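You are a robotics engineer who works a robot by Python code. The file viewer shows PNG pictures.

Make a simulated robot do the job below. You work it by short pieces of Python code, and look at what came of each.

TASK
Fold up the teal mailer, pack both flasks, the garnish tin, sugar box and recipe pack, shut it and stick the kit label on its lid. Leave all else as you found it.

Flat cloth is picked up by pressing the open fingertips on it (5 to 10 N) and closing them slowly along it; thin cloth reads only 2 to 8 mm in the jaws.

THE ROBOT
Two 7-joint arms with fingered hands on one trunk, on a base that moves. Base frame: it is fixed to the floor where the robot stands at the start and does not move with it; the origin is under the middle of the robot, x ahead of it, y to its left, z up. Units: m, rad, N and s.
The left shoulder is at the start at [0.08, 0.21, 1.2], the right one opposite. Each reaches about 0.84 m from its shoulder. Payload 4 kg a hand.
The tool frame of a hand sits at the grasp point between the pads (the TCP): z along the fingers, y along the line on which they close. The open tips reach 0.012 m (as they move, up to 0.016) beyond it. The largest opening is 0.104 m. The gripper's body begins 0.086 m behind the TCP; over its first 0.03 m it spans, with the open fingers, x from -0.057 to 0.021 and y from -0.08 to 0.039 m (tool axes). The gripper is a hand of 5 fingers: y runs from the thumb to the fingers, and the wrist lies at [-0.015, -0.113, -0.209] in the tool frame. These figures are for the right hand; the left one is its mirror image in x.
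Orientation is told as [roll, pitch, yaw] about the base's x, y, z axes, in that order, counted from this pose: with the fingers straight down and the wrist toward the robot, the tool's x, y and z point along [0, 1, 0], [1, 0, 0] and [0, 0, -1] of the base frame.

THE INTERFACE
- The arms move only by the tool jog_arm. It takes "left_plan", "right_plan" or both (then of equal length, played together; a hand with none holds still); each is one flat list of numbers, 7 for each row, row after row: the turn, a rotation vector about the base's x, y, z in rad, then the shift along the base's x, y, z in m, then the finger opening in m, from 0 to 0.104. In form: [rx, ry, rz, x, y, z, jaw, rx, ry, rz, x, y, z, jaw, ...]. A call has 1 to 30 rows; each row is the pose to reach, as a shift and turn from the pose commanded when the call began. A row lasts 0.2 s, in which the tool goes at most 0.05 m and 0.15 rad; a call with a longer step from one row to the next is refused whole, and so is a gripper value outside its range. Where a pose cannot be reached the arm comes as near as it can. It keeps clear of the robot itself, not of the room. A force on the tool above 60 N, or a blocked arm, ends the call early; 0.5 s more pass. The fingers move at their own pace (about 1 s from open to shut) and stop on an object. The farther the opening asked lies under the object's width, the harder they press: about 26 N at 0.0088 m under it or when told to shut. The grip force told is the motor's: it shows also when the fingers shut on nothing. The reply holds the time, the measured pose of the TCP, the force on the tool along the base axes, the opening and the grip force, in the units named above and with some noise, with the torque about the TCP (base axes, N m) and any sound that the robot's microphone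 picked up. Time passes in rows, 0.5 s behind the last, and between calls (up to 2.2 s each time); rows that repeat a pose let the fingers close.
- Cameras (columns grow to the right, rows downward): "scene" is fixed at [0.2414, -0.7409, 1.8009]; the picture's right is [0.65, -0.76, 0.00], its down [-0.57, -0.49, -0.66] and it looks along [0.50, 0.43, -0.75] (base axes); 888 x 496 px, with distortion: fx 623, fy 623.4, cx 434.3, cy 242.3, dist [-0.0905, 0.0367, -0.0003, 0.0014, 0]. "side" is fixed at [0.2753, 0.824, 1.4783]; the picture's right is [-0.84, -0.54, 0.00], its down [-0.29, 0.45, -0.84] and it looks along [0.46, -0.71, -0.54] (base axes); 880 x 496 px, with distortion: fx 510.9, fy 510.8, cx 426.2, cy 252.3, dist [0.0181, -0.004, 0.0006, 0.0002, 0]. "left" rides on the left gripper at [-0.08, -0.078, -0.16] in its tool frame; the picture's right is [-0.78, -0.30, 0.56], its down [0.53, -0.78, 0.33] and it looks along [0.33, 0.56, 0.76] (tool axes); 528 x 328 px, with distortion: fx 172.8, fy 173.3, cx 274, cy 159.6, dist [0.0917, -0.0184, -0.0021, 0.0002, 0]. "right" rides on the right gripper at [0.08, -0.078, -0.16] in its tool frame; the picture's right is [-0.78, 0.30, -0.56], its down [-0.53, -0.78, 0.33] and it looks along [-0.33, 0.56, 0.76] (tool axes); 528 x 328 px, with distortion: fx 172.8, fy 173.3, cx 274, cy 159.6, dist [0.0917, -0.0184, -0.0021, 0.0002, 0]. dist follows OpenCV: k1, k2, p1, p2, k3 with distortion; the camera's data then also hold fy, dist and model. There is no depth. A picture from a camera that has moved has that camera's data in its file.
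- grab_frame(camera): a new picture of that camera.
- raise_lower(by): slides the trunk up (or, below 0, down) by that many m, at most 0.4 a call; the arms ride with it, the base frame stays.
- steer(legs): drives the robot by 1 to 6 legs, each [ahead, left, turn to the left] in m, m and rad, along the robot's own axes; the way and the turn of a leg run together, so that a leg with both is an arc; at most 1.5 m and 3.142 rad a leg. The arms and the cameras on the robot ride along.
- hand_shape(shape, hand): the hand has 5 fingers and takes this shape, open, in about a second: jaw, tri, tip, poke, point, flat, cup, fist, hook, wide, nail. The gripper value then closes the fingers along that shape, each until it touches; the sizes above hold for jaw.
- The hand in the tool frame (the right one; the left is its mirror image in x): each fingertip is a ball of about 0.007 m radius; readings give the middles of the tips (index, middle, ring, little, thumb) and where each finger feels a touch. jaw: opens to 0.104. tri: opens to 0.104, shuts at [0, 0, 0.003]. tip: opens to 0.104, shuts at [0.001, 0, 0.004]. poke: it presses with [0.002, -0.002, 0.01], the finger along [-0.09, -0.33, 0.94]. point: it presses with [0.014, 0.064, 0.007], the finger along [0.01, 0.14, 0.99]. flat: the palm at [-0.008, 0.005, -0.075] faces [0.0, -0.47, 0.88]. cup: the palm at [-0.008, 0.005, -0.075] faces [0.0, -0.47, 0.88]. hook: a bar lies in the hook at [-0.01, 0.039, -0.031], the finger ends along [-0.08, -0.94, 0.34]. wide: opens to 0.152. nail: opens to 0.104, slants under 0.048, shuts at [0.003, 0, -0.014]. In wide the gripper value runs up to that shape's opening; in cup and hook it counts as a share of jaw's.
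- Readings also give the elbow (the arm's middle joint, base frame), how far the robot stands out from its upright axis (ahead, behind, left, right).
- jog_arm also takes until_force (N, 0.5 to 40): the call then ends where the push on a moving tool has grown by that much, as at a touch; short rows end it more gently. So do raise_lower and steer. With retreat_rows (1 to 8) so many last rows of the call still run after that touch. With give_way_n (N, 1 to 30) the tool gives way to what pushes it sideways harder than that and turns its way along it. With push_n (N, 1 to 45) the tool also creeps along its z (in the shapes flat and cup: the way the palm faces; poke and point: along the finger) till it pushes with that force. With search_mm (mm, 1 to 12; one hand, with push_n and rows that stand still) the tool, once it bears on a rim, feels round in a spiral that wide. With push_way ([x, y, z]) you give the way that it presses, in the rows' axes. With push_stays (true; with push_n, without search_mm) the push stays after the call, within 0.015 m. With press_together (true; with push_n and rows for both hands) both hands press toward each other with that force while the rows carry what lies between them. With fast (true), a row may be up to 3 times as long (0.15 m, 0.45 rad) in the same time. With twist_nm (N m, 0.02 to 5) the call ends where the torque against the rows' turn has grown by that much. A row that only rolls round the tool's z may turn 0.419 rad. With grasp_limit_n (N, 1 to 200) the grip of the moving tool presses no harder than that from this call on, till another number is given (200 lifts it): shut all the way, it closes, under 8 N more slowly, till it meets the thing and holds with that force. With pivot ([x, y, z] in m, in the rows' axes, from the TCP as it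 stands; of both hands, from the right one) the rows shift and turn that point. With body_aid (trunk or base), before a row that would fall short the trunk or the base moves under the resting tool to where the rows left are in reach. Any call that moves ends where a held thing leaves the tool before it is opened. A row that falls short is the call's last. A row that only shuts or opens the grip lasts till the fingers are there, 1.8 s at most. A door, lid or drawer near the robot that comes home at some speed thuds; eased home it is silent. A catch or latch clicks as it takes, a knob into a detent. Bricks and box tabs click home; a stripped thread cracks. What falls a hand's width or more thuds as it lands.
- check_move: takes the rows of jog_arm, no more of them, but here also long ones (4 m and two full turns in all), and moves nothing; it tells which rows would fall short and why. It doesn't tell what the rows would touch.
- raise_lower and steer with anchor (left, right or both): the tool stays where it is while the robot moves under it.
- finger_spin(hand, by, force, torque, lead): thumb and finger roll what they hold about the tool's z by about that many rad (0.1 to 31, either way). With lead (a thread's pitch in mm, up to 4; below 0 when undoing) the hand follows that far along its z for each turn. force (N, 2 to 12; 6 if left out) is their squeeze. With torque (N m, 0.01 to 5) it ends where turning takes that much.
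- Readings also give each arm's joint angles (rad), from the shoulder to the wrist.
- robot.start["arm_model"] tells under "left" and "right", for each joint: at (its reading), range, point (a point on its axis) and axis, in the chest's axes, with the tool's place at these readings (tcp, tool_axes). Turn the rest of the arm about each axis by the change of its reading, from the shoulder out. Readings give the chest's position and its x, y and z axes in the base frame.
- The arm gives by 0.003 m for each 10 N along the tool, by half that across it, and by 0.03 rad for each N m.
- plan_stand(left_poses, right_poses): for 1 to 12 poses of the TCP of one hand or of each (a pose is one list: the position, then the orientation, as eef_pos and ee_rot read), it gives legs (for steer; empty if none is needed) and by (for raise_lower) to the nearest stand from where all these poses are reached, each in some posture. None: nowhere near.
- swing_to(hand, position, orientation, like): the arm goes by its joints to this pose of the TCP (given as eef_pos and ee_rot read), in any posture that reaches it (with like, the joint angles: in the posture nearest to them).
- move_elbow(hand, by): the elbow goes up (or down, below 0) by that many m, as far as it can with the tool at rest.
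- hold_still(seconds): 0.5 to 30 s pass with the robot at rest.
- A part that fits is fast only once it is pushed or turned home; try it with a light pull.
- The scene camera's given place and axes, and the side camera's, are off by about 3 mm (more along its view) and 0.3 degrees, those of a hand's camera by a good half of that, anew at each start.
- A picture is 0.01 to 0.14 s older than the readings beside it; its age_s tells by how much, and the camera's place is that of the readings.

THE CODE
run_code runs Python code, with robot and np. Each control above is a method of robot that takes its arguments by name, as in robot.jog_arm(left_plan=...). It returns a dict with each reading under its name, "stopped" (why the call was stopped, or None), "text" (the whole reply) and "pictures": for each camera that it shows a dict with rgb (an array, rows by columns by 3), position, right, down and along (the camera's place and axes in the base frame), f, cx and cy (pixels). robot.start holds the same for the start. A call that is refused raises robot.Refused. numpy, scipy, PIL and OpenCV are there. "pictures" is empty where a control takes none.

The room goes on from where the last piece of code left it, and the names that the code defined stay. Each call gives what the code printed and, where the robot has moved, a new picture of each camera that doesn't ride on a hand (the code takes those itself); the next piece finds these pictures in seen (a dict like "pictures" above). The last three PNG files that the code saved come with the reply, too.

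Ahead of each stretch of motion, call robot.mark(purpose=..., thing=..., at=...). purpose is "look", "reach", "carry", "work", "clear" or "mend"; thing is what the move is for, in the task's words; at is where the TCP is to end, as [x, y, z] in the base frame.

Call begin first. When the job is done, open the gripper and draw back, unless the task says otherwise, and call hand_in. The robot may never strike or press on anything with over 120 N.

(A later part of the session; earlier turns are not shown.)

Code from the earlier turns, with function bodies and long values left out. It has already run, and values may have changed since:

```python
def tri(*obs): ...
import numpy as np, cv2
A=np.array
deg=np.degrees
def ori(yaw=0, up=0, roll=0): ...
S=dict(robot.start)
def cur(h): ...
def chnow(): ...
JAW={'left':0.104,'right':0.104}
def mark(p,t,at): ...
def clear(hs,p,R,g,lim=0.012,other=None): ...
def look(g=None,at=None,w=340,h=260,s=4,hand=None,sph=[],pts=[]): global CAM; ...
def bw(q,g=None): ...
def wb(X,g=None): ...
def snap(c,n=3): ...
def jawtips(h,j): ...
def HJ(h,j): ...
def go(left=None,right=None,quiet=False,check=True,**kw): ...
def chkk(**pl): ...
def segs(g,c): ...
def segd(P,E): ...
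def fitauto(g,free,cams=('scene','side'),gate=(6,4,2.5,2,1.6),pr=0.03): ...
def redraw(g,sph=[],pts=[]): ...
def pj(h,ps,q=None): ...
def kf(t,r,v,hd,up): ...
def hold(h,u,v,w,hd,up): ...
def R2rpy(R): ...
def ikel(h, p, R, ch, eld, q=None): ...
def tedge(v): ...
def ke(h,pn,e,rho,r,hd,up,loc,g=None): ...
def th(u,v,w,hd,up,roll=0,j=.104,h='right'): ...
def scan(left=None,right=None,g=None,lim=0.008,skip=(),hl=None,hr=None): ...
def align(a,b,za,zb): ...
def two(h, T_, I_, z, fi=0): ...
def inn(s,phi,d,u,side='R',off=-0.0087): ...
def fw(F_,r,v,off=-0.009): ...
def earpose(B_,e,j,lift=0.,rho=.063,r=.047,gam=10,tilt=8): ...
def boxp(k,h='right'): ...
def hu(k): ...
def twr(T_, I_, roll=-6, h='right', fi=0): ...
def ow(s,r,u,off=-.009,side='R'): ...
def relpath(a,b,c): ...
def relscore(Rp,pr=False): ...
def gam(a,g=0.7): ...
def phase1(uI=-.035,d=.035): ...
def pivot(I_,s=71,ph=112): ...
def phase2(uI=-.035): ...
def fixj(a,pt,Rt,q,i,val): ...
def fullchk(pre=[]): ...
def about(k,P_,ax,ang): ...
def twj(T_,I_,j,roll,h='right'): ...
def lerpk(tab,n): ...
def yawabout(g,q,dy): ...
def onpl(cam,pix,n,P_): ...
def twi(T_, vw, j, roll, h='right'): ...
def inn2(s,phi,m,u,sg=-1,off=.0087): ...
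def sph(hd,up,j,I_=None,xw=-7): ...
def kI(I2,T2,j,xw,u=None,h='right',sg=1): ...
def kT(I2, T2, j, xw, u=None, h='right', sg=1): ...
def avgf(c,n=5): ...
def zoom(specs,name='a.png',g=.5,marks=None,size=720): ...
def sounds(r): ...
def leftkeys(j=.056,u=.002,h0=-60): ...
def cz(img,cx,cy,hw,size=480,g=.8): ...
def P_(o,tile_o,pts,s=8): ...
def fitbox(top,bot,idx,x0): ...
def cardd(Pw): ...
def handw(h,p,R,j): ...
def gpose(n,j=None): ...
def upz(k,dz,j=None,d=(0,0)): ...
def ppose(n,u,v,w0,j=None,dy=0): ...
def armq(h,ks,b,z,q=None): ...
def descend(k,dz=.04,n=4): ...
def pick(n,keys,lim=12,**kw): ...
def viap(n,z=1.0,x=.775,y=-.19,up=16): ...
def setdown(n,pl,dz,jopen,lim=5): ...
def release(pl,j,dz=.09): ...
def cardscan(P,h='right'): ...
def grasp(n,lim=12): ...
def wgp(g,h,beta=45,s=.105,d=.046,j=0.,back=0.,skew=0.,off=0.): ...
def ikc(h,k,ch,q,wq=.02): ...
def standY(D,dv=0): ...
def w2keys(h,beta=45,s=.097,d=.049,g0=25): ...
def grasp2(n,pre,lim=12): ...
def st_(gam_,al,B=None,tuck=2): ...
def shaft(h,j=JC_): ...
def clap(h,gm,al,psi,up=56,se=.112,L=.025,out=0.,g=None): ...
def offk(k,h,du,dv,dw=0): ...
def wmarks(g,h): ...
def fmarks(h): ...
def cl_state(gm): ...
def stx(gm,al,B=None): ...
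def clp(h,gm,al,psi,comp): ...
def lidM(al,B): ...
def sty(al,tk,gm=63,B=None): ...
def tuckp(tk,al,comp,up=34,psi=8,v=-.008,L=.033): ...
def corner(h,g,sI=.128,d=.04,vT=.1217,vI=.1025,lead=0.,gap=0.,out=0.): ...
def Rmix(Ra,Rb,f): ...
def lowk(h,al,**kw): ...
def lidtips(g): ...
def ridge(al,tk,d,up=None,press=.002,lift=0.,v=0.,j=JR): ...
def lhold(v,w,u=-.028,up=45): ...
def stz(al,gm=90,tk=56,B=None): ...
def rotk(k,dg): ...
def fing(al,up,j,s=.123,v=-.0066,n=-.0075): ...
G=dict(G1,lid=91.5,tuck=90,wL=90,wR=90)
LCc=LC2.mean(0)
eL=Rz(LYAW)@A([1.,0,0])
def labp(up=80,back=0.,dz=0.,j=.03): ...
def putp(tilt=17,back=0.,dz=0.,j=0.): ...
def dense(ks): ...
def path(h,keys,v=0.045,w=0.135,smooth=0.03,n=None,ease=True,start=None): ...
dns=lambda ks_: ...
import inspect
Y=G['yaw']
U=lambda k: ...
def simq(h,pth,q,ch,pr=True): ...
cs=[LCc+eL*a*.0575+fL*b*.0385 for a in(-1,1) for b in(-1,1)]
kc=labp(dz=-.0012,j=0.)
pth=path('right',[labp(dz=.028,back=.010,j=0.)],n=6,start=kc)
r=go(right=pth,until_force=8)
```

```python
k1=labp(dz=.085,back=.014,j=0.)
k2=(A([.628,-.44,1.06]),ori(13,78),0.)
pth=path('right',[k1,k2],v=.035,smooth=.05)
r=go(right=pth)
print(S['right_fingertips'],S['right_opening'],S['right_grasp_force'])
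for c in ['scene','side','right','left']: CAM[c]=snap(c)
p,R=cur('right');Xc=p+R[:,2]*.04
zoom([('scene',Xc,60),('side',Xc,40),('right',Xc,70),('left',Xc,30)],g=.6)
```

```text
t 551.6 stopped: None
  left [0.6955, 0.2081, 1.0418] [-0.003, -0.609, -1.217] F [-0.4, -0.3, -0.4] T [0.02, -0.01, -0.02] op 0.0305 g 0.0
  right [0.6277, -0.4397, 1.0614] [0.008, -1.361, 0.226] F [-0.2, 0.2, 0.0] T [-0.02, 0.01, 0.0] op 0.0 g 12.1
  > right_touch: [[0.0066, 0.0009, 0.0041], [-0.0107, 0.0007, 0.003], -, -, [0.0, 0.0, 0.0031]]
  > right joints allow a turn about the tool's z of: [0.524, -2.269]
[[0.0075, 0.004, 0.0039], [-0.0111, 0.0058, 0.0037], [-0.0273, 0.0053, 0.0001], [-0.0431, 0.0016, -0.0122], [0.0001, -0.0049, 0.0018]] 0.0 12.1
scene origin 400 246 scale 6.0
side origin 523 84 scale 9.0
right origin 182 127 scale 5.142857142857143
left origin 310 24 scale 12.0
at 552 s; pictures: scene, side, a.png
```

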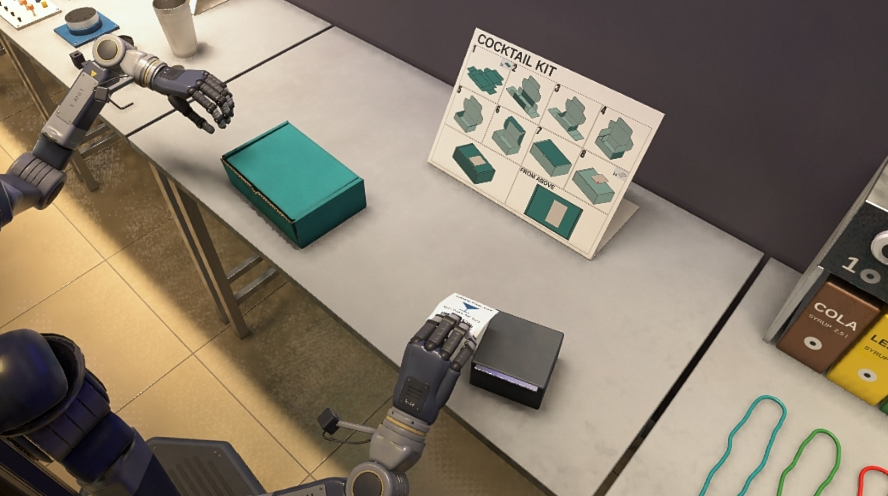

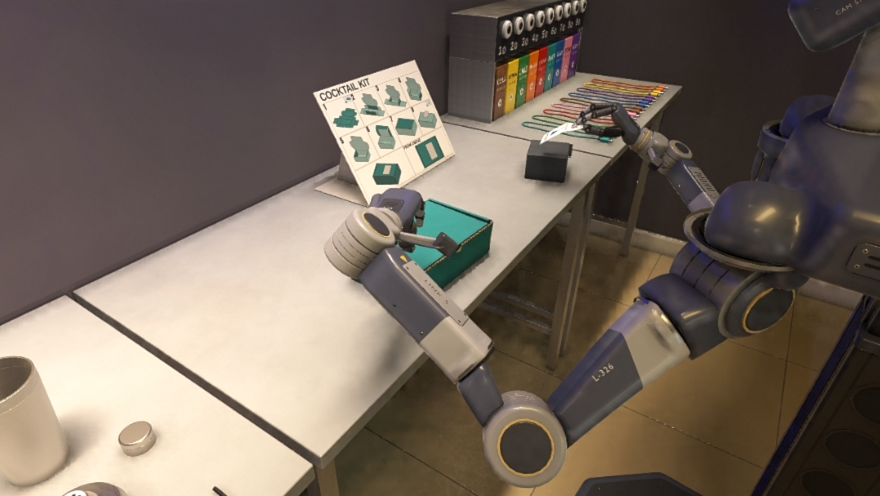

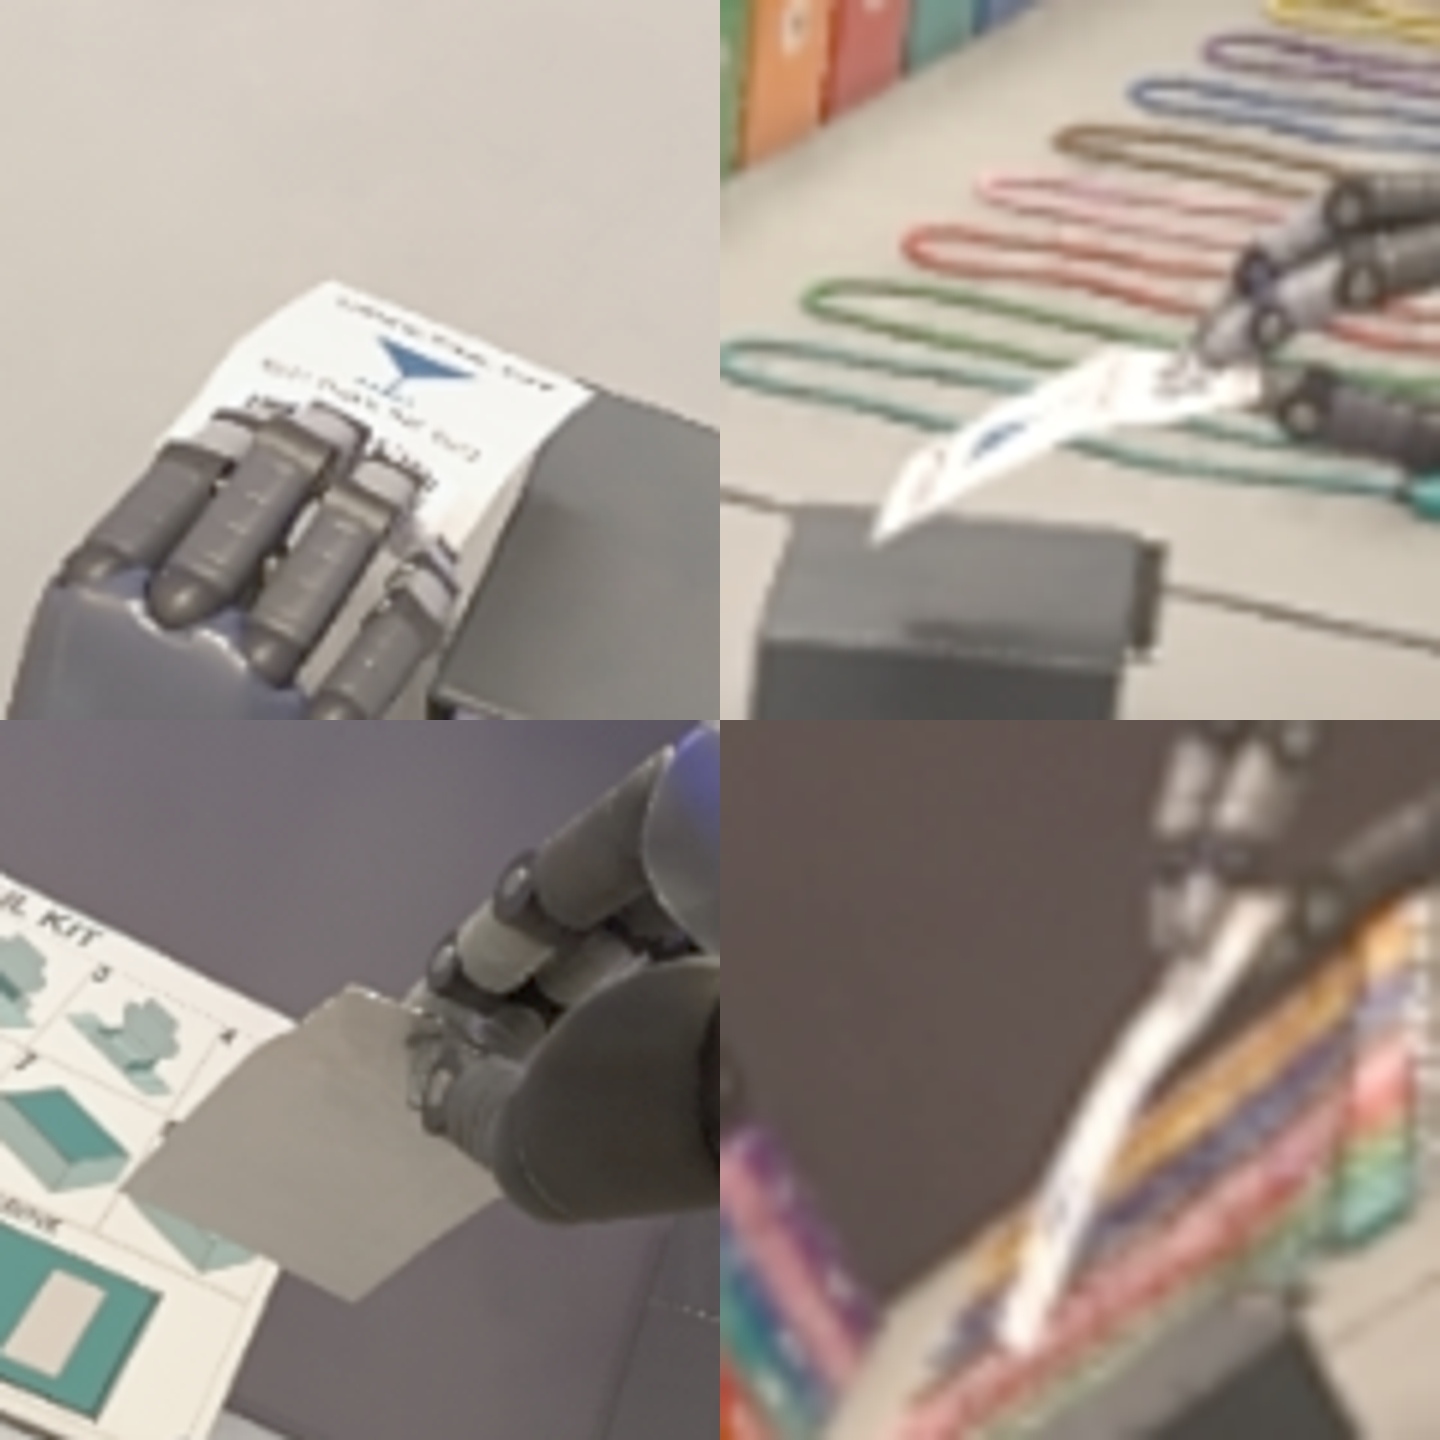

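```python
sc_=lambda x,y:(400+x/6-.5,246+y/6-.5)
sd_=lambda x,y:(523+(x-720)/9-.5,84+y/9-.5)
rt_=lambda x,y:(182+x/5.142857-.5,127+(y-720)/5.142857-.5)
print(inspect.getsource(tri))
p,R=cur('right')
def show(nm,*a):
    o=tri(*a);X_=o[0] if isinstance(o,tuple) else o;print(nm,o,'tool',R.T@(X_-p));return X_
FL=show('farL',('scene',sc_(332,281)),('side',sd_(875,546)),('right',rt_(122,1192)))
FR=show('farR',('scene',sc_(592,392)),('side',sd_(915,450)),('right',rt_(352,1302)))
KL=show('kinkL',('scene',sc_(232,347)),('side',sd_(1105,425)),('right',rt_(250,1052)))
NL=show('nearL',('side',sd_(1258,405)),('right',rt_(350,986)))
print(np.linalg.norm(FL-FR),deg(np.arctan2(*(FL-FR)[[0,1]])),(FL+FR)/2-p, KL-NL, FL-KL)
```

```text
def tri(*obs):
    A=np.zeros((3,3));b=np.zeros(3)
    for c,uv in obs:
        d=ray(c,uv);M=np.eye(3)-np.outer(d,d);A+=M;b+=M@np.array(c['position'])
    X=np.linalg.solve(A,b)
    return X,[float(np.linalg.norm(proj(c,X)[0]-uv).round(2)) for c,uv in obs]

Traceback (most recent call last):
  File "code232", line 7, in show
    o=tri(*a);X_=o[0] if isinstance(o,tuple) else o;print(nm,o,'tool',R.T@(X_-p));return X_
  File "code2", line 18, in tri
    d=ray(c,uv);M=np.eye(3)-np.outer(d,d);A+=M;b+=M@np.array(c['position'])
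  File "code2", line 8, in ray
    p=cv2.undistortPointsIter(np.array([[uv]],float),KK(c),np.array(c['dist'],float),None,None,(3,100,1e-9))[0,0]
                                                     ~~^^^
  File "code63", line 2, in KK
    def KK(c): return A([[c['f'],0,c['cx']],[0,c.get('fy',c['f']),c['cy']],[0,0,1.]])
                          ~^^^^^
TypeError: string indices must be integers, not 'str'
at 552 s; pictures: none, as the robot has not moved
```

```python
def show(nm,*a):
    o=tri(*[(CAM[c],uv) for c,uv in a]);X_=o[0];print(nm,o,'tool',R.T@(X_-p));return X_
FLc=show('farL',('scene',sc_(332,281)),('side',sd_(875,546)),('right',rt_(122,1192)))
FRc=show('farR',('scene',sc_(592,392)),('side',sd_(915,450)),('right',rt_(352,1302)))
KLc=show('kinkL',('scene',sc_(232,347)),('side',sd_(1105,425)),('right',rt_(250,1052)))
NLc=show('nearL',('side',sd_(1258,405)),('right',rt_(350,986)))
print(np.linalg.norm(FLc-FRc),deg(np.arctan2(*(FLc-FRc)[[0,1]])),(FLc+FRc)/2-p, KLc-NLc, FLc-KLc)
```

```text
farL (array([ 0.7069, -0.389 ,  1.0073]), [0.68, 0.6, 1.33]) tool [ 0.0309 -0.0345  0.0982]
farR (array([ 0.7235, -0.4613,  1.0079]), [0.37, 0.41, 0.66]) tool [-0.0433 -0.0339  0.0974]
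kinkL (array([ 0.6512, -0.4011,  1.0475]), [1.01, 0.51, 1.21]) tool [ 0.0321 -0.007   0.034 ]
nearL (array([ 0.6117, -0.4116,  1.0591]), [0.6, 1.43]) tool [ 0.031  -0.0042 -0.0083]
0.0741785249860758 -12.920320290666 [ 0.0875  0.0146 -0.0538] [ 0.0394  0.0105 -0.0115] [ 0.0558  0.0121 -0.0403]
at 552 s; pictures: none, as the robot has not moved
```

```python
VL=-.0206
lidz=lambda u:0.9573+0.035*(u+.042)
def onlid(u,v,h): X_=bw([u,v,0.]);X_[2]=lidz(u)+h;return X_
def rp(u,h,up,j=0.,dv=0.): return (onlid(u,VL+.006+dv,h),ori(Y,up),j)
Gm=dict(G,lid=92.)
for up in (76,73,70,66,62):
    for h in (.018,.022,.026,.03):
        k=rp(-.045,h,up);print(up,h,clear(HJ('right',0.),k[0],k[1],Gm,.012))
def lpz(u,v,h,hd=-60,up=30,j=.003):
    R=ori(Y+hd,up);t=jawtips('left',j)[4];return (onlid(u,v,h+.007)-R@t,R,j)
kLw=lpz(.05,.075,.04)
kR3=rp(-.030,.075,76)
Rp=path('right',[(A([.62,-.28,1.07]),ori(8,68),0.),(A([.645,-.10,1.07]),ori(3,66),0.),kR3],v=.038,w=.1,smooth=.06)
Lp=path('left',[kLw],n=len(Rp))
print(len(Rp),scan(left=Lp,right=Rp,g=Gm,lim=.015));print(chkk(left=Lp,right=Rp+[rp(-.045,.024,70)]))
ch=chnow();simq('right',Rp+[rp(-.045,.024,70)],A(S['right_joint angles']),ch);simq('left',[kLw,lpz(.04,VL,.02),lpz(.04,VL,0)],A(S['left_joint angles']),ch)
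print(scan(left=[lpz(.04,VL,0)],right=[rp(-.045,.024,70)],g=Gm,lim=.04))
```

```text
76 0.018 F-thP:-9 lid-thP:-8 tuck-thP:-6
76 0.022 F-thP:-5 lid-thP:-4 tuck-thP:-2
76 0.026 F-thP:-1 lid-thP:0 tuck-thP:2
76 0.03 F-thP:3 lid-thP:4 tuck-thP:6
73 0.018 F-thP:-7 lid-thP:-6 tuck-thP:-4
73 0.022 F-thP:-3 lid-thP:-2 tuck-thP:-0
73 0.026 F-thP:1 lid-thP:2 tuck-thP:4
73 0.03 F-thP:5 lid-thP:6 tuck-thP:7
70 0.018 F-thP:-4 lid-thP:-5 tuck-thP:-2
70 0.022 F-thP:-0 lid-thP:-1 tuck-thP:1
70 0.026 F-thP:4 lid-thP:3 tuck-thP:4
70 0.03 F-thP:7 lid-thP:7 tuck-thP:8
66 0.018 F-thP:-1 lid-thP:-3 tuck-thP:-1
66 0.022 F-thP:2 lid-thP:1 tuck-thP:2
66 0.026 F-thP:6 lid-thP:5 tuck-thP:6
66 0.03 F-thP:10 lid-thP:9 tuck-thP:10
62 0.018 F-thP:1 lid-thP:-1 tuck-thP:-0
62 0.022 F-thP:4 lid-thP:3 tuck-thP:4
62 0.026 F-thP:8 lid-thP:7 tuck-thP:8
62 0.03 F-thP:12 lid-thP:11 tuck-thP:11
16 True
every row is in reach
[ 0.627 -0.42   1.062] [ 1.28  0.5  -0.63  1.59  2.08 -0.84 -1.37] 0.0
[ 0.625 -0.383  1.064] [ 1.31  0.43 -0.7   1.74  1.92 -0.76 -1.24] 0.0
[ 0.623 -0.347  1.066] [ 1.33  0.36 -0.77  1.89  1.71 -0.69 -1.09] 0.0
[ 0.621 -0.311  1.068] [ 1.31  0.29 -0.82  2.01  1.46 -0.65 -0.9 ] 0.0
[ 0.622 -0.275  1.07 ] [ 1.24  0.23 -0.85  2.12  1.19 -0.62 -0.72] 0.0
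[ 0.626 -0.238  1.07 ] [ 1.13  0.17 -0.88  2.18  0.92 -0.57 -0.56] 0.0
[ 0.631 -0.202  1.07 ] [ 0.98  0.13 -0.89  2.21  0.59 -0.52 -0.34] 0.0
[ 0.636 -0.166  1.07 ] [ 0.77  0.13 -0.86  2.22  0.18 -0.49 -0.03] 0.0001
[ 0.641 -0.13   1.07 ] [ 0.54  0.16 -0.83  2.21 -0.24 -0.54  0.3 ] 0.0
[ 0.649 -0.095  1.068] [ 0.34  0.21 -0.81  2.15 -0.58 -0.6   0.58] 0.0
[ 0.664 -0.062  1.062] [ 0.19  0.27 -0.81  2.04 -0.89 -0.66  0.85] 0.0
[ 0.68  -0.03   1.055] [ 0.06  0.34 -0.82  1.91 -1.11 -0.74  1.07] 0.0
[0.696 0.002 1.048] [-0.05  0.44 -0.83  1.75 -1.26 -0.85  1.24] 0.0
[0.712 0.034 1.04 ] [-0.16  0.53 -0.84  1.59 -1.36 -0.95  1.38] 0.0
[0.724 0.057 1.035] [-0.25  0.61 -0.84  1.45 -1.4  -1.03  1.47] 0.0
[0.73  0.069 1.033] [-0.29  0.64 -0.84  1.38 -1.42 -1.06  1.51] 0.0
[0.715 0.07  0.981] [-0.3   0.56 -0.85  1.39 -1.39 -1.09  1.5 ] 0.0
[0.821 0.144 1.015] [ 0.63  1.26 -0.79  0.9  -1.36  1.25  2.12] 0.0
[0.802 0.05  0.994] [ 0.54  1.18 -0.87  1.08 -1.47  1.06  2.3 ] 0.0
[0.802 0.05  0.974] [ 0.55  1.14 -0.88  1.07 -1.47  1.04  2.26] 0.0
(0, 'left', 'B-ringT:14 lid-thT:0')
(0, 'right', 'F-thP:2 lid-thP:1 tuck-thP:3')
False
at 552 s; pictures: scene, side
```

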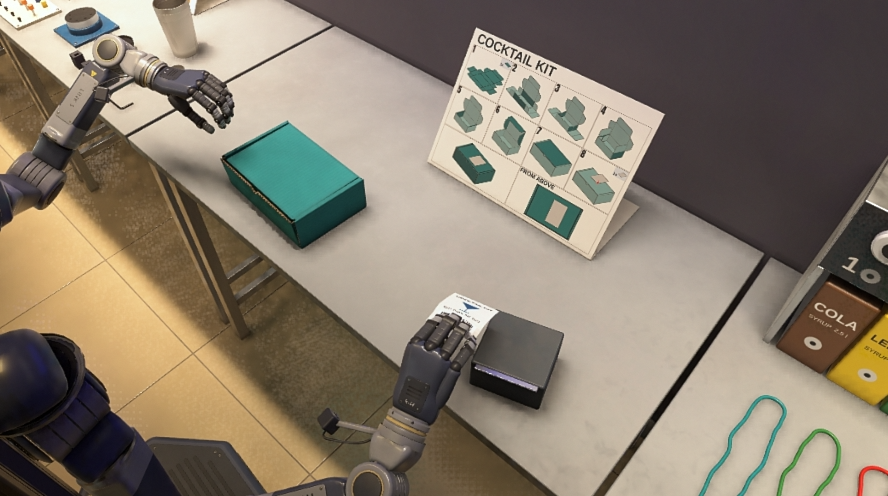

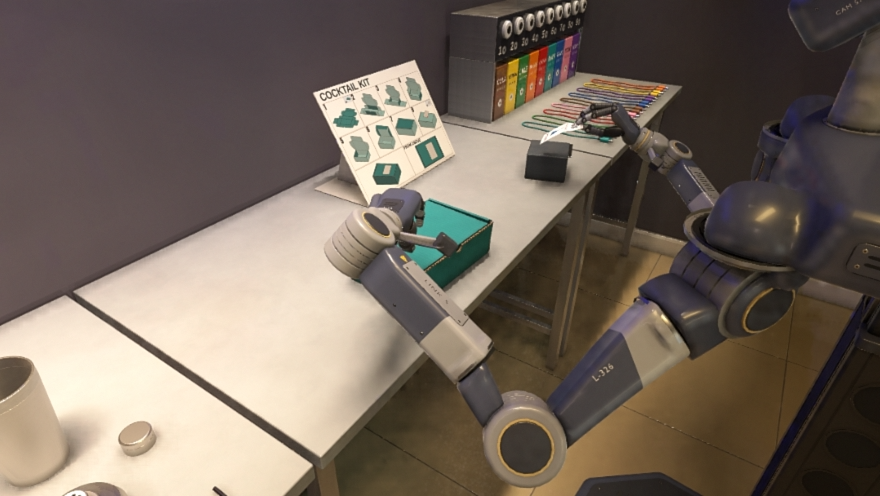

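```python
mark('carry','kit label',rp(-.045,.027,67)[0])
r=go(left=Lp,right=Rp)
print(S['right_joint angles'],S['right_grasp_force'])
for c in ['scene','side','right','left']: CAM[c]=snap(c)
p,R=cur('right');Xc=onlid(0,VL,.03)
tg=[('',onlid(a*.0575,VL+b*.0385,0)) for a in(-1,1) for b in(-1,1)]
pr_=[('f',p+R@A(t)) for t in ([.031,-.034,.098],[-.043,-.034,.098])]
zoom([('scene',Xc,60),('side',Xc,70),('right',Xc,90),('left',Xc,90)],g=.6,marks=tg+pr_)
```

```text
t 555.7 stopped: None
  left [0.8213, 0.1445, 1.0142] [0.004, -0.531, -1.148] F [0.2, 0.3, 1.0] T [0.05, -0.01, -0.02] op 0.002 g 0.1
  right [0.7294, 0.0687, 1.0311] [-0.006, -1.325, -0.089] F [1.0, 0.2, 0.5] T [-0.01, -0.01, -0.02] op 0.0 g 11.9
  > right_touch: [[0.0066, -0.0001, 0.0032], [-0.0103, 0.0002, 0.0028], -, -, [0.0007, -0.0003, 0.0031]]
  > left joints allow a turn about the tool's z of: [0.698, -0.524]
  > right joints allow a turn about the tool's z of: [2.094, -5.061]
[-0.297, 0.632, -0.824, 1.393, -1.431, -1.058, 1.496] 11.9
scene origin 233 100 scale 6.0
side origin 358 145 scale 5.142857142857143
right origin 156 136 scale 4.0
left origin 259 51 scale 4.0
at 556 s; pictures: scene, side, a.png
```

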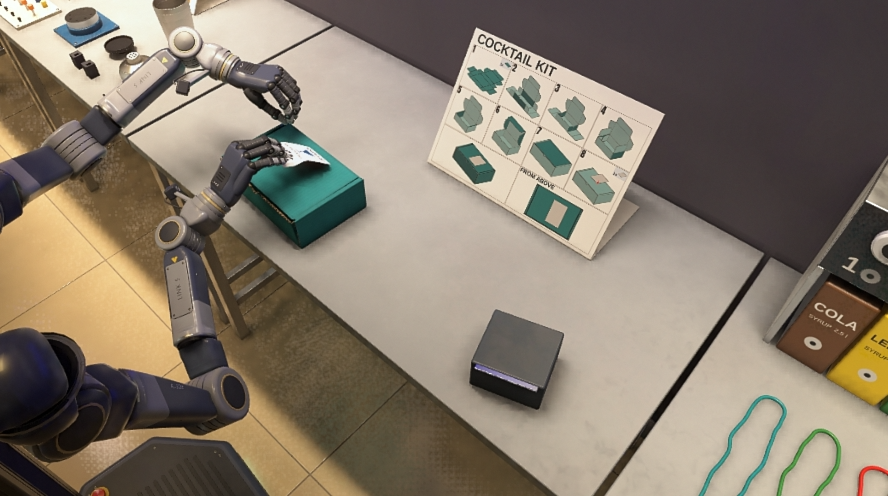

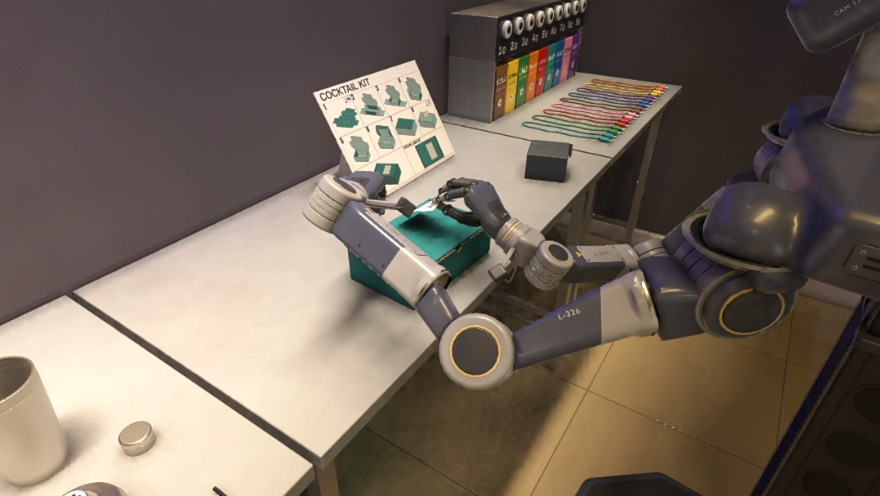

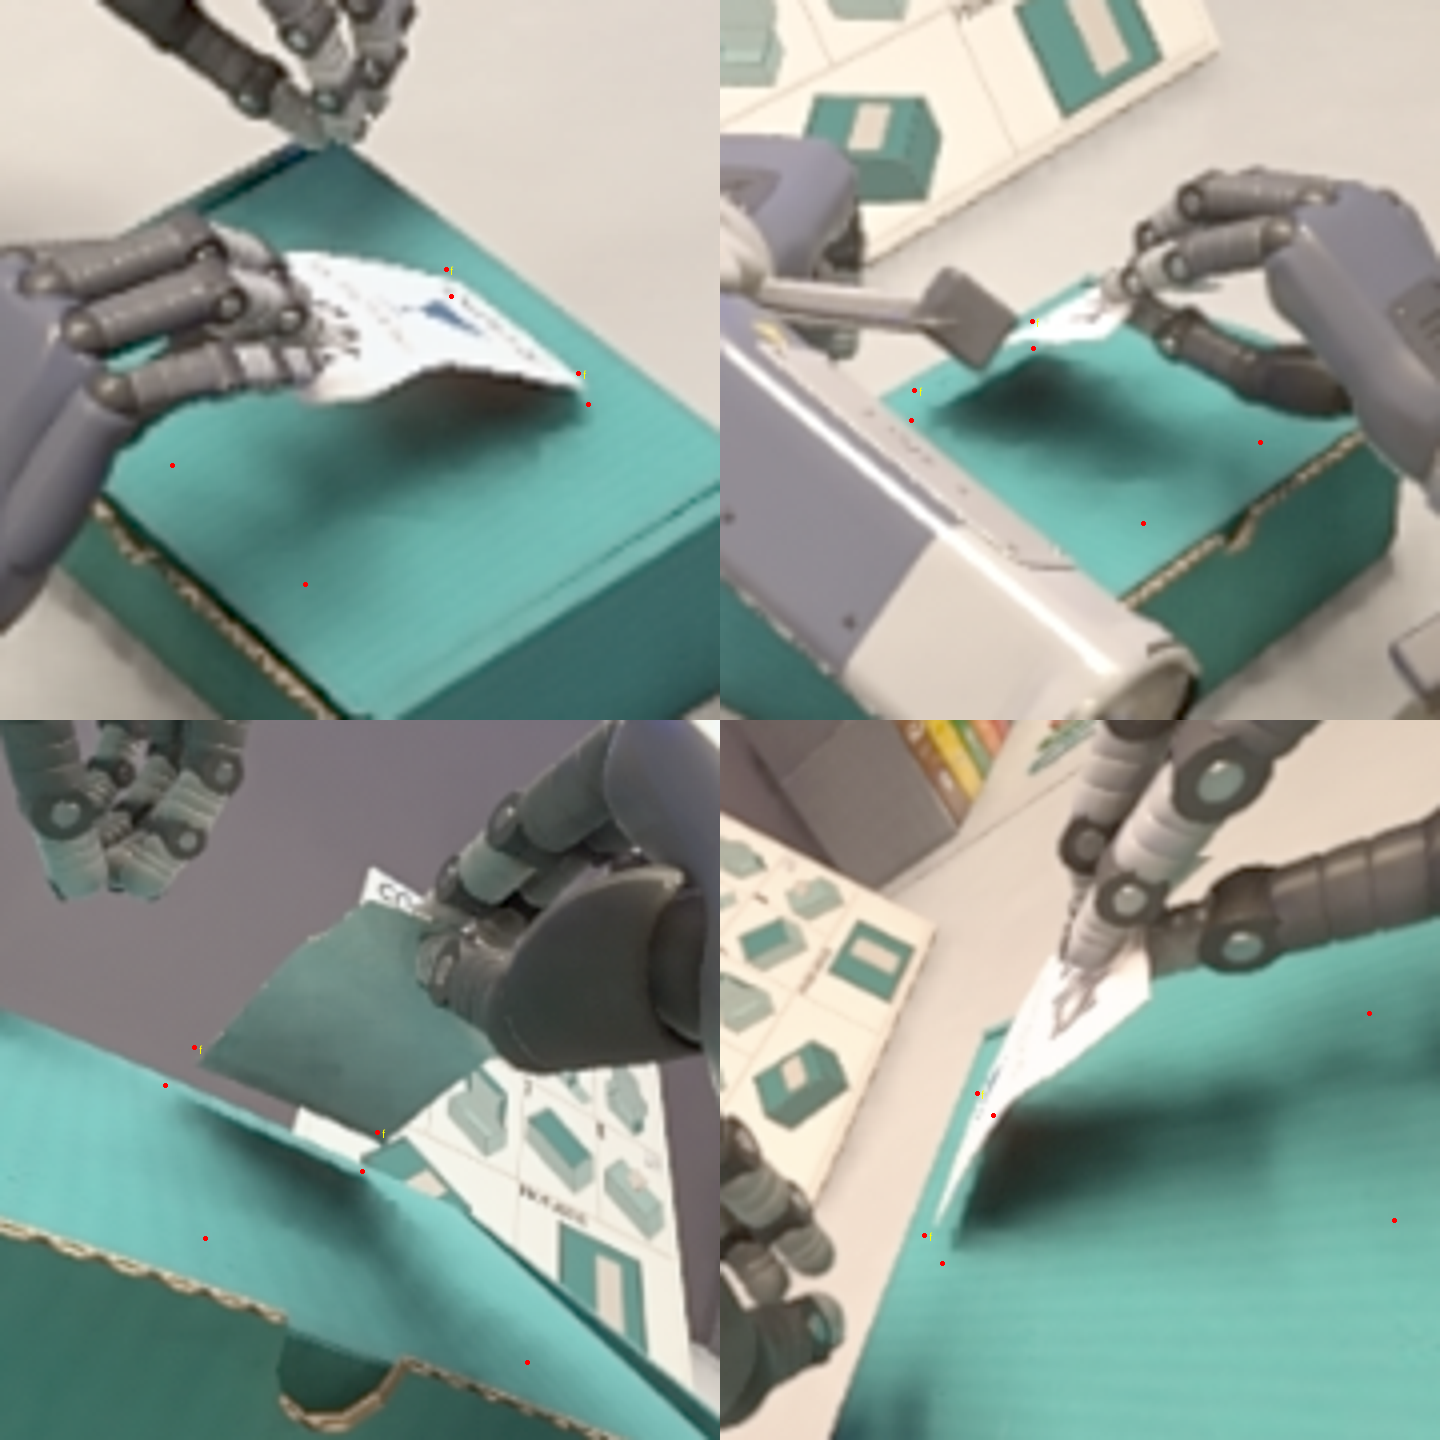

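```python
sc_=lambda x,y:(233+x/6-.5,100+y/6-.5)
rt_=lambda x,y:(156+x/4-.5,136+(y-720)/4-.5)
lf_=lambda x,y:(259+(x-720)/4-.5,51+(y-720)/4-.5)
FLc=show('farL',('scene',sc_(447,282)),('left',lf_(934,1232)),('right',rt_(196,1063)))
FRc=show('farR',('scene',sc_(586,392)),('right',rt_(383,1142)))
print(wb(FLc),wb(FRc),wb(p),FLc[2]-lidz(.055))
```

```text
farL (array([0.8168, 0.0887, 0.9713]), [0.19, 0.63, 0.67]) tool [ 0.0282 -0.0373  0.0971]
farR (array([0.8103, 0.0135, 0.9712]), [0.67, 0.99]) tool [-0.0472 -0.0373  0.0978]
[0.0548 0.0137 0.09  ] [ 0.0556 -0.0618  0.0899] [-0.0302 -0.0146  0.1498] 0.010559013148901841
at 556 s; pictures: none, as the robot has not moved
```

```python
mark('carry','kit label',rp(-.045,.027,67)[0])
DV=.0035
Rp=[rp(-.029,.069,76,dv=DV*.7),rp(-.028,.0635,76,dv=DV),rp(-.032,.057,74.5,dv=DV),rp(-.036,.050,73,dv=DV),rp(-.0395,.043,71,dv=DV),rp(-.042,.036,69,dv=DV),rp(-.044,.030,67.5,dv=DV),rp(-.045,.027,67,dv=DV)]
Lp=path('left',[lpz(.042,.02,.034),lpz(.04,VL,.02)],n=len(Rp)+1)
print(scan(left=Lp,right=Rp,g=Gm,lim=.004))
r=go(left=Lp,right=Rp)
for c in ['scene','side','right','left']: CAM[c]=snap(c)
Xc=onlid(0,VL,.01)
zoom([('scene',Xc,60),('side',Xc,70),('right',Xc,90),('left',Xc,110)],g=.6,marks=tg)
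```

```text
True
t 558.1 stopped: None
  left [0.8015, 0.0513, 0.9933] [0.0, -0.522, -1.135] F [-0.4, 0.0, 0.4] T [-0.01, 0.02, 0.02] op 0.002 g 0.2
  right [0.7147, 0.0721, 0.9844] [0.004, -1.174, -0.095] F [-0.3, 0.3, -0.3] T [0.0, 0.0, 0.0] op 0.0 g 12.1
  > right_touch: [[0.0064, -0.0002, 0.0036], [-0.0105, 0.0002, 0.0028], -, -, [0.0009, -0.0002, 0.0029]]
  > left joints allow a turn about the tool's z of: [1.047, -0.349]
  > right joints allow a turn about the tool's z of: [2.094, -5.061]
scene origin 235 108 scale 6.0
side origin 358 154 scale 5.142857142857143
right origin 165 109 scale 4.0
left origin 213 101 scale 3.272727272727273
at 558 s; pictures: scene, side, a.png
```

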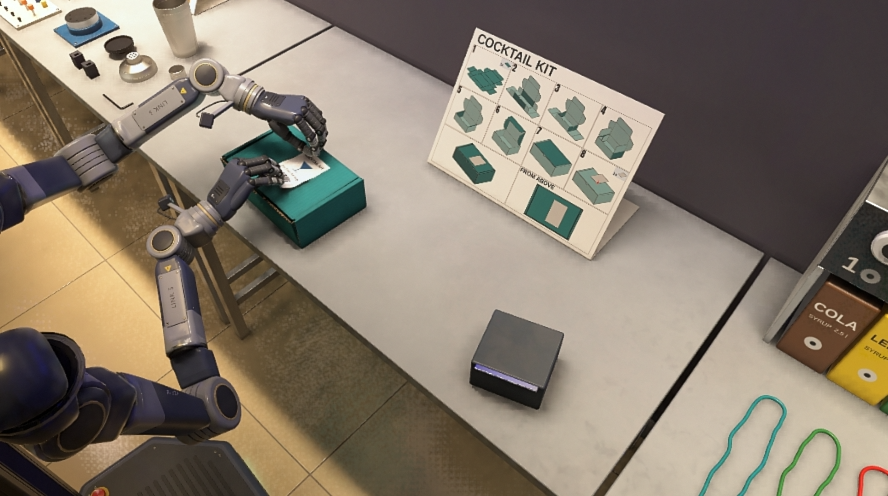

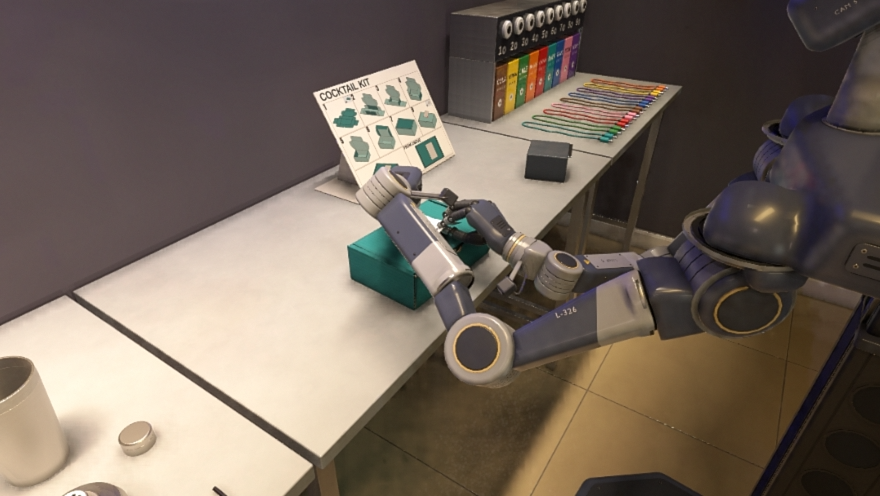

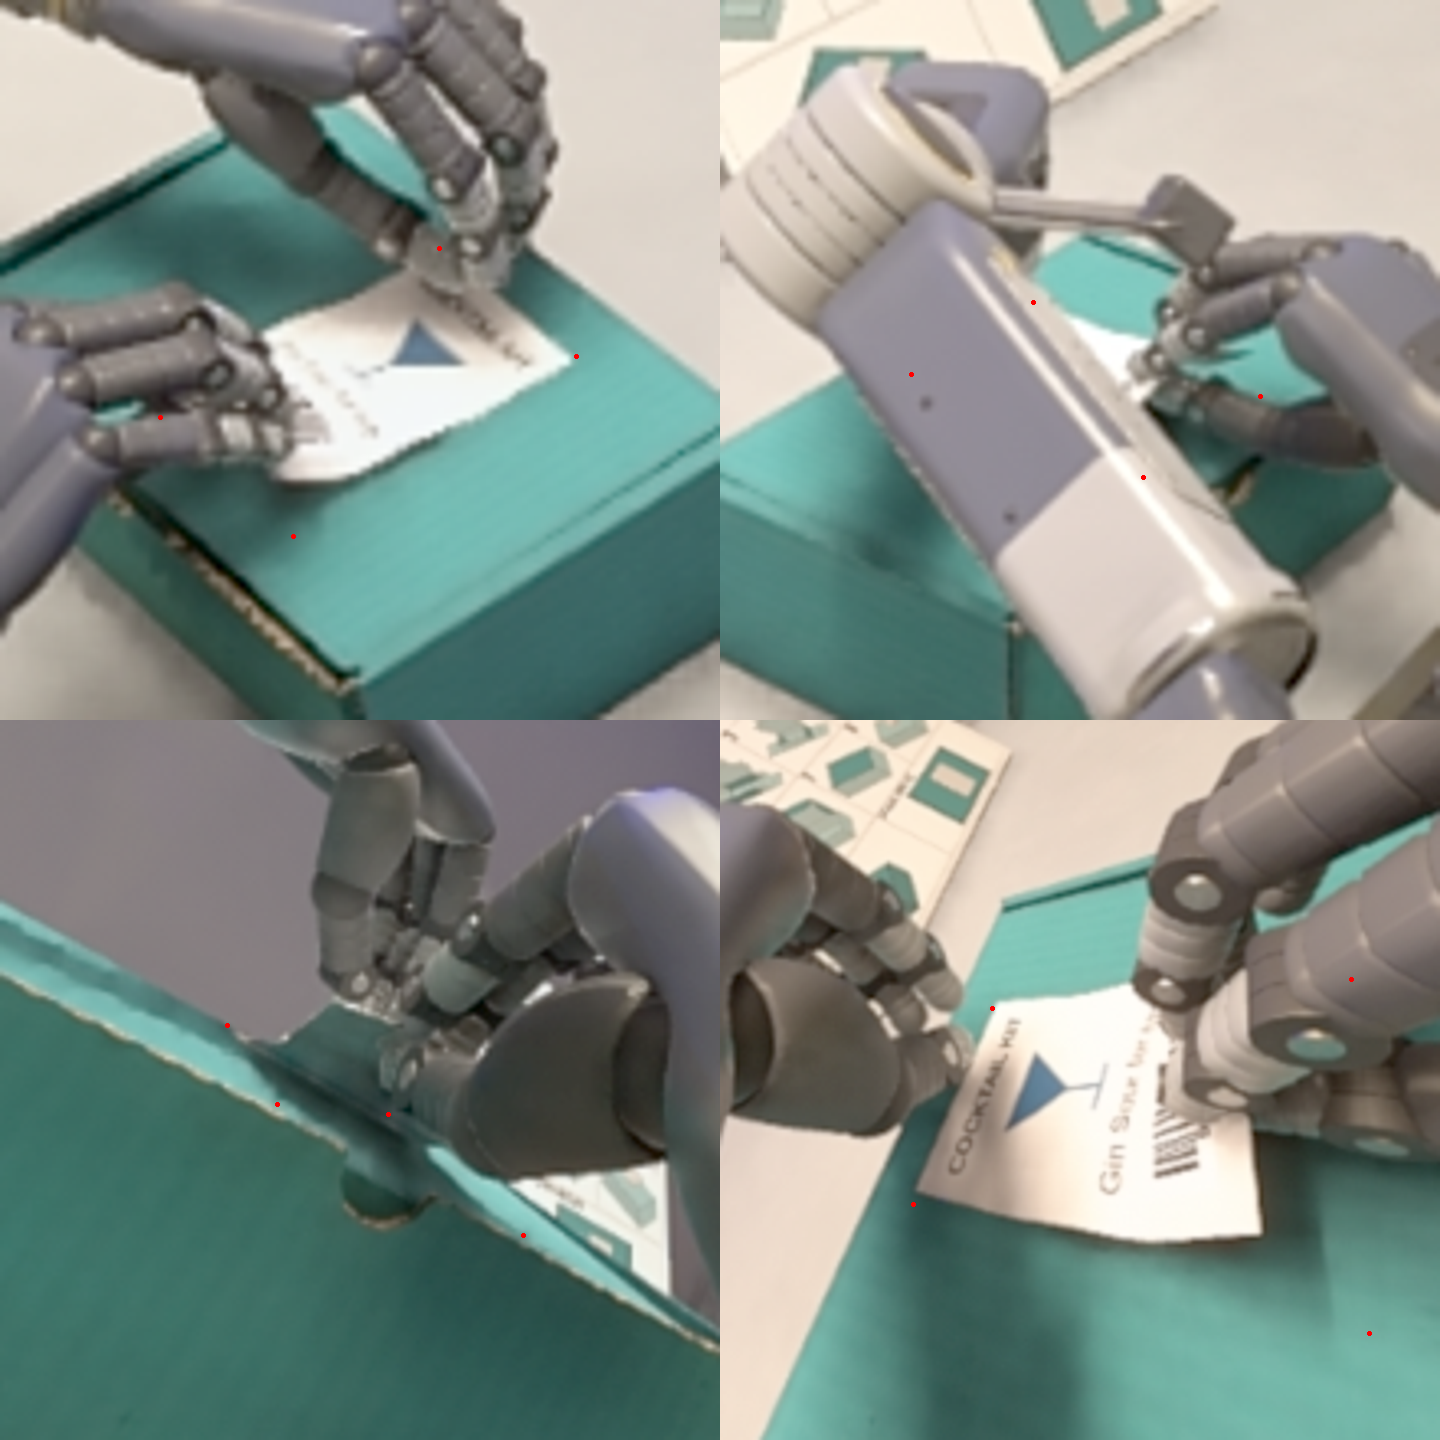

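```python
mark('work','kit label',lpz(.04,VL,0)[0])
Lp=[lpz(.04,VL,h) for h in (.015,.010,.006,.003,.001,-.001,-.003,-.005,-.007)]
r=go(left=Lp,until_force=3.5)
p,R=cur('left');t=p+R@A(S['left_fingertips'][4]);print(wb(t),t[2]-.007-lidz(.04))
for c in ['scene','side','right','left']: CAM[c]=snap(c)
zoom([('scene',Xc,60),('left',Xc,110)],g=.6,marks=tg)
```

```text
t 560.1 stopped: stopped in row 7 (left hand): the force on the tool changed by as much as was asked; the commanded pose now lies on the row's line, as far along as the tool got
  left [0.8012, 0.0491, 0.9771] [-0.004, -0.522, -1.143] F [0.2, -0.3, 1.3] T [0.02, 0.04, -0.02] op 0.0044 g 0.1
  right [0.7145, 0.0718, 0.9845] [0.004, -1.174, -0.095] F [-0.4, 0.5, 0.3] T [0.01, -0.02, 0.0] op 0.0 g 11.7
  > left_touch: [-, -, -, -, [-0.0031, -0.0122, 0.0122]]
  > right_touch: [[0.0066, -0.0001, 0.0028], [-0.011, -0.0001, 0.0023], -, -, [0.0, -0.0003, 0.0029]]
  > left joints allow a turn about the tool's z of: [1.047, -0.349]
  > stopped in row 7 (left hand): the force on the tool changed by as much as was asked; the commanded pose now lies on the row's line, as far along as the tool got
[ 0.0402 -0.0224  0.0884] 0.002521719310041748
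scene origin 235 108 scale 6.0
left origin 200 88 scale 3.272727272727273
at 560 s; pictures: scene, side, a.png
```

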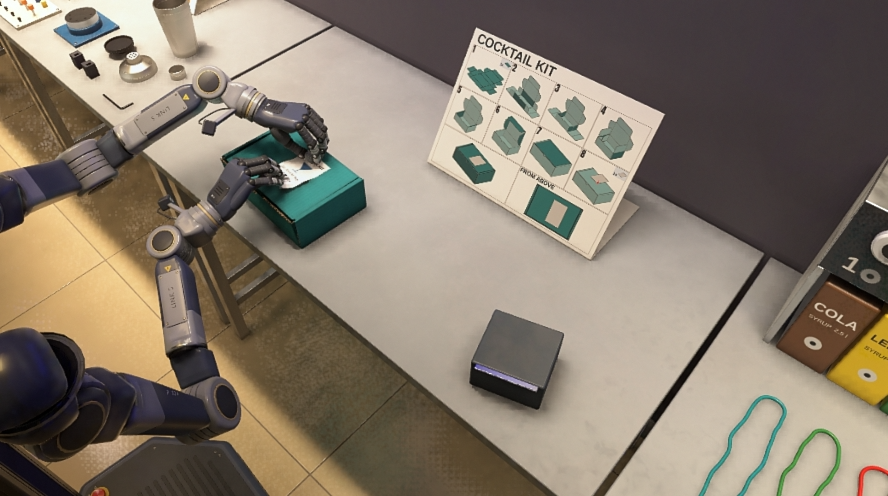

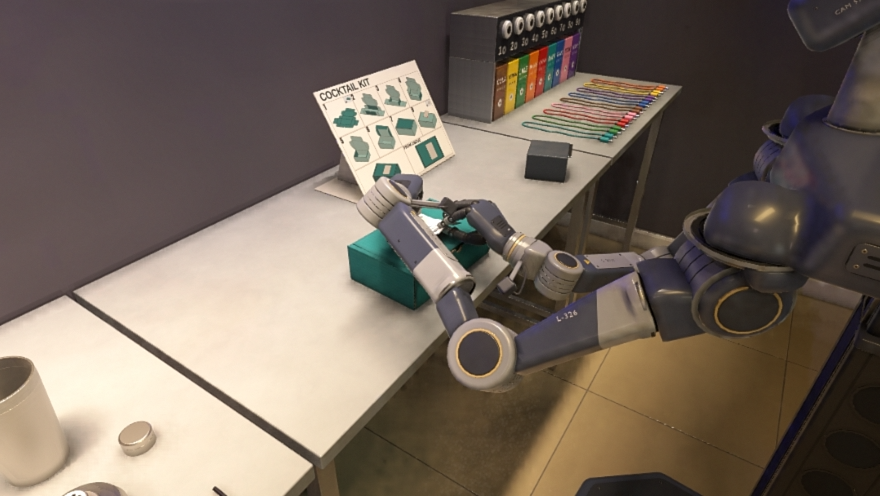

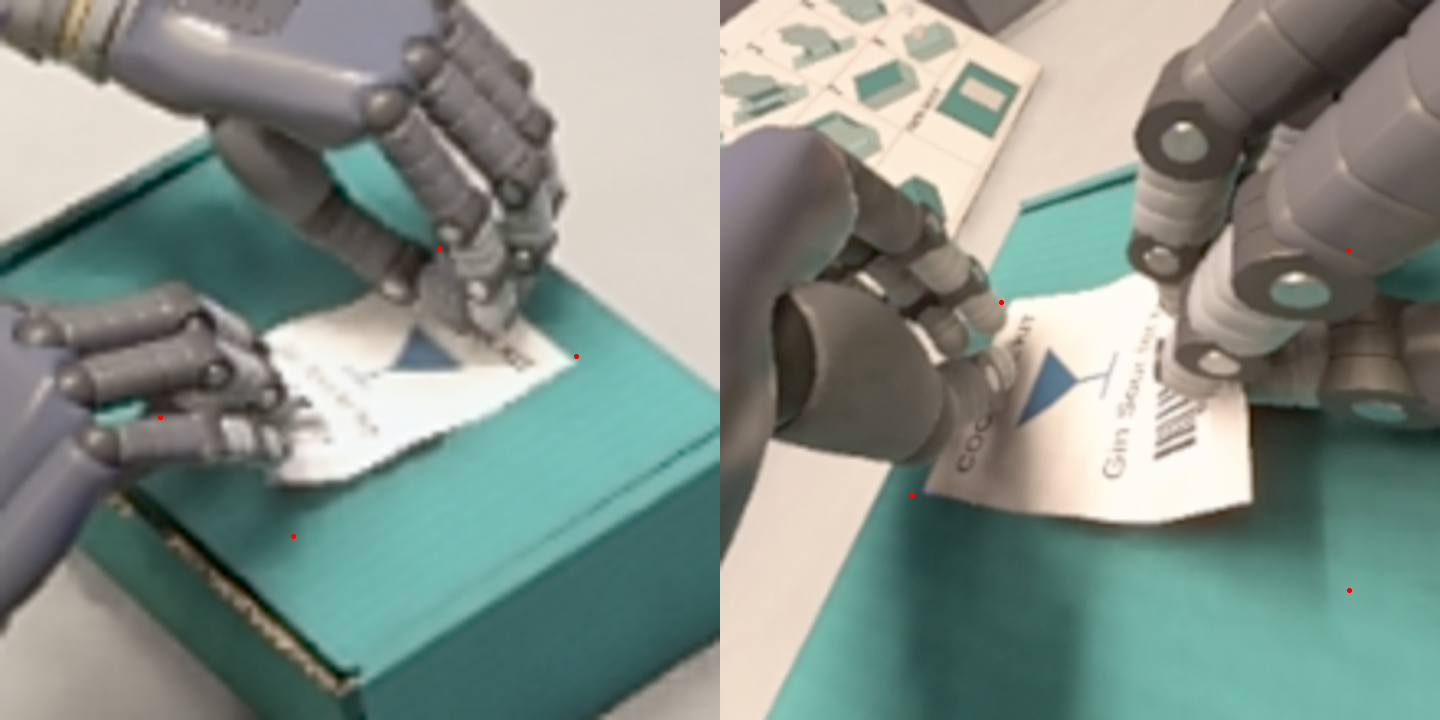

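```python
mark('work','kit label',lpz(.04,VL,0)[0])
pl_,Rl_=cur('left');JAW['left']=.0044
kl=(pl_-[0,0,.0022],Rl_,.0044)
Lp=[(pl_-[0,0,.0012],Rl_,.0044),kl,kl]
k_a=rp(-.045,.027,67,dv=DV)
Rp=[k_a,k_a,rp(-.045,.029,67,j=.008,dv=DV),rp(-.046,.032,67,j=.014,dv=DV),rp(-.05,.033,66.5,j=.014,dv=DV),rp(-.058,.034,66,j=.014,dv=DV),rp(-.07,.036,65,j=.014,dv=DV),rp(-.083,.04,63,j=.014,dv=DV),rp(-.09,.048,61,j=.014,dv=DV)]
print(scan(right=Rp,g=Gm,lim=.005))
r=go(left=Lp)
if not r['stopped']:
    mark('clear','kit label',Rp[-1][0])
    r=go(right=Rp[2:])
for c in ['scene','side','right','left']: CAM[c]=snap(c)
zoom([('scene',Xc,60),('left',Xc,110)],g=.6,marks=tg)
```

```text
(2, 'right', 'F-thP:5 lid-thP:4 tuck-thP:5')
(3, 'right', 'F-thP:5 lid-thP:5 tuck-thP:5')
(5, 'right', 'F-thP:3')
False
t 561.1 stopped: None
  left [0.8013, 0.0494, 0.9768] [-0.003, -0.524, -1.144] F [-1.4, 1.0, 4.5] T [0.04, 0.0, 0.04] op 0.0047 g 0.1
  right [0.7146, 0.0718, 0.9846] [0.004, -1.174, -0.095] F [0.4, 0.1, -0.4] T [-0.01, -0.01, -0.02] op 0.0 g 12.0
  > left_touch: [-, -, -, -, [-0.0036, -0.0128, 0.0123]]
  > right_touch: [[0.0062, -0.0001, 0.0028], [-0.0109, 0.0002, 0.004], -, -, [-0.0001, -0.0002, 0.0035]]
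  > left joints allow a turn about the tool's z of: [1.047, -0.349]
t 563.0 stopped: None
  left [0.801, 0.0493, 0.9774] [-0.003, -0.524, -1.144] F [-1.6, -0.5, 5.8] T [0.03, 0.06, -0.01] op 0.0054 g 0.1
  right [0.669, 0.0771, 1.005] [0.003, -1.064, -0.103] F [0.0, -0.6, 0.2] T [0.01, 0.02, -0.01] op 0.0175 g 0.0
  > left_touch: [-, -, -, -, [-0.0033, -0.0137, 0.0122]]
  > right_touch: [-, -, -, -, [-0.0006, -0.0101, 0.001]]
  > right joints allow a turn about the tool's z of: [2.269, -4.887]
scene origin 235 108 scale 6.0
left origin 201 90 scale 3.272727272727273
at 563 s; pictures: scene, side, a.png
```

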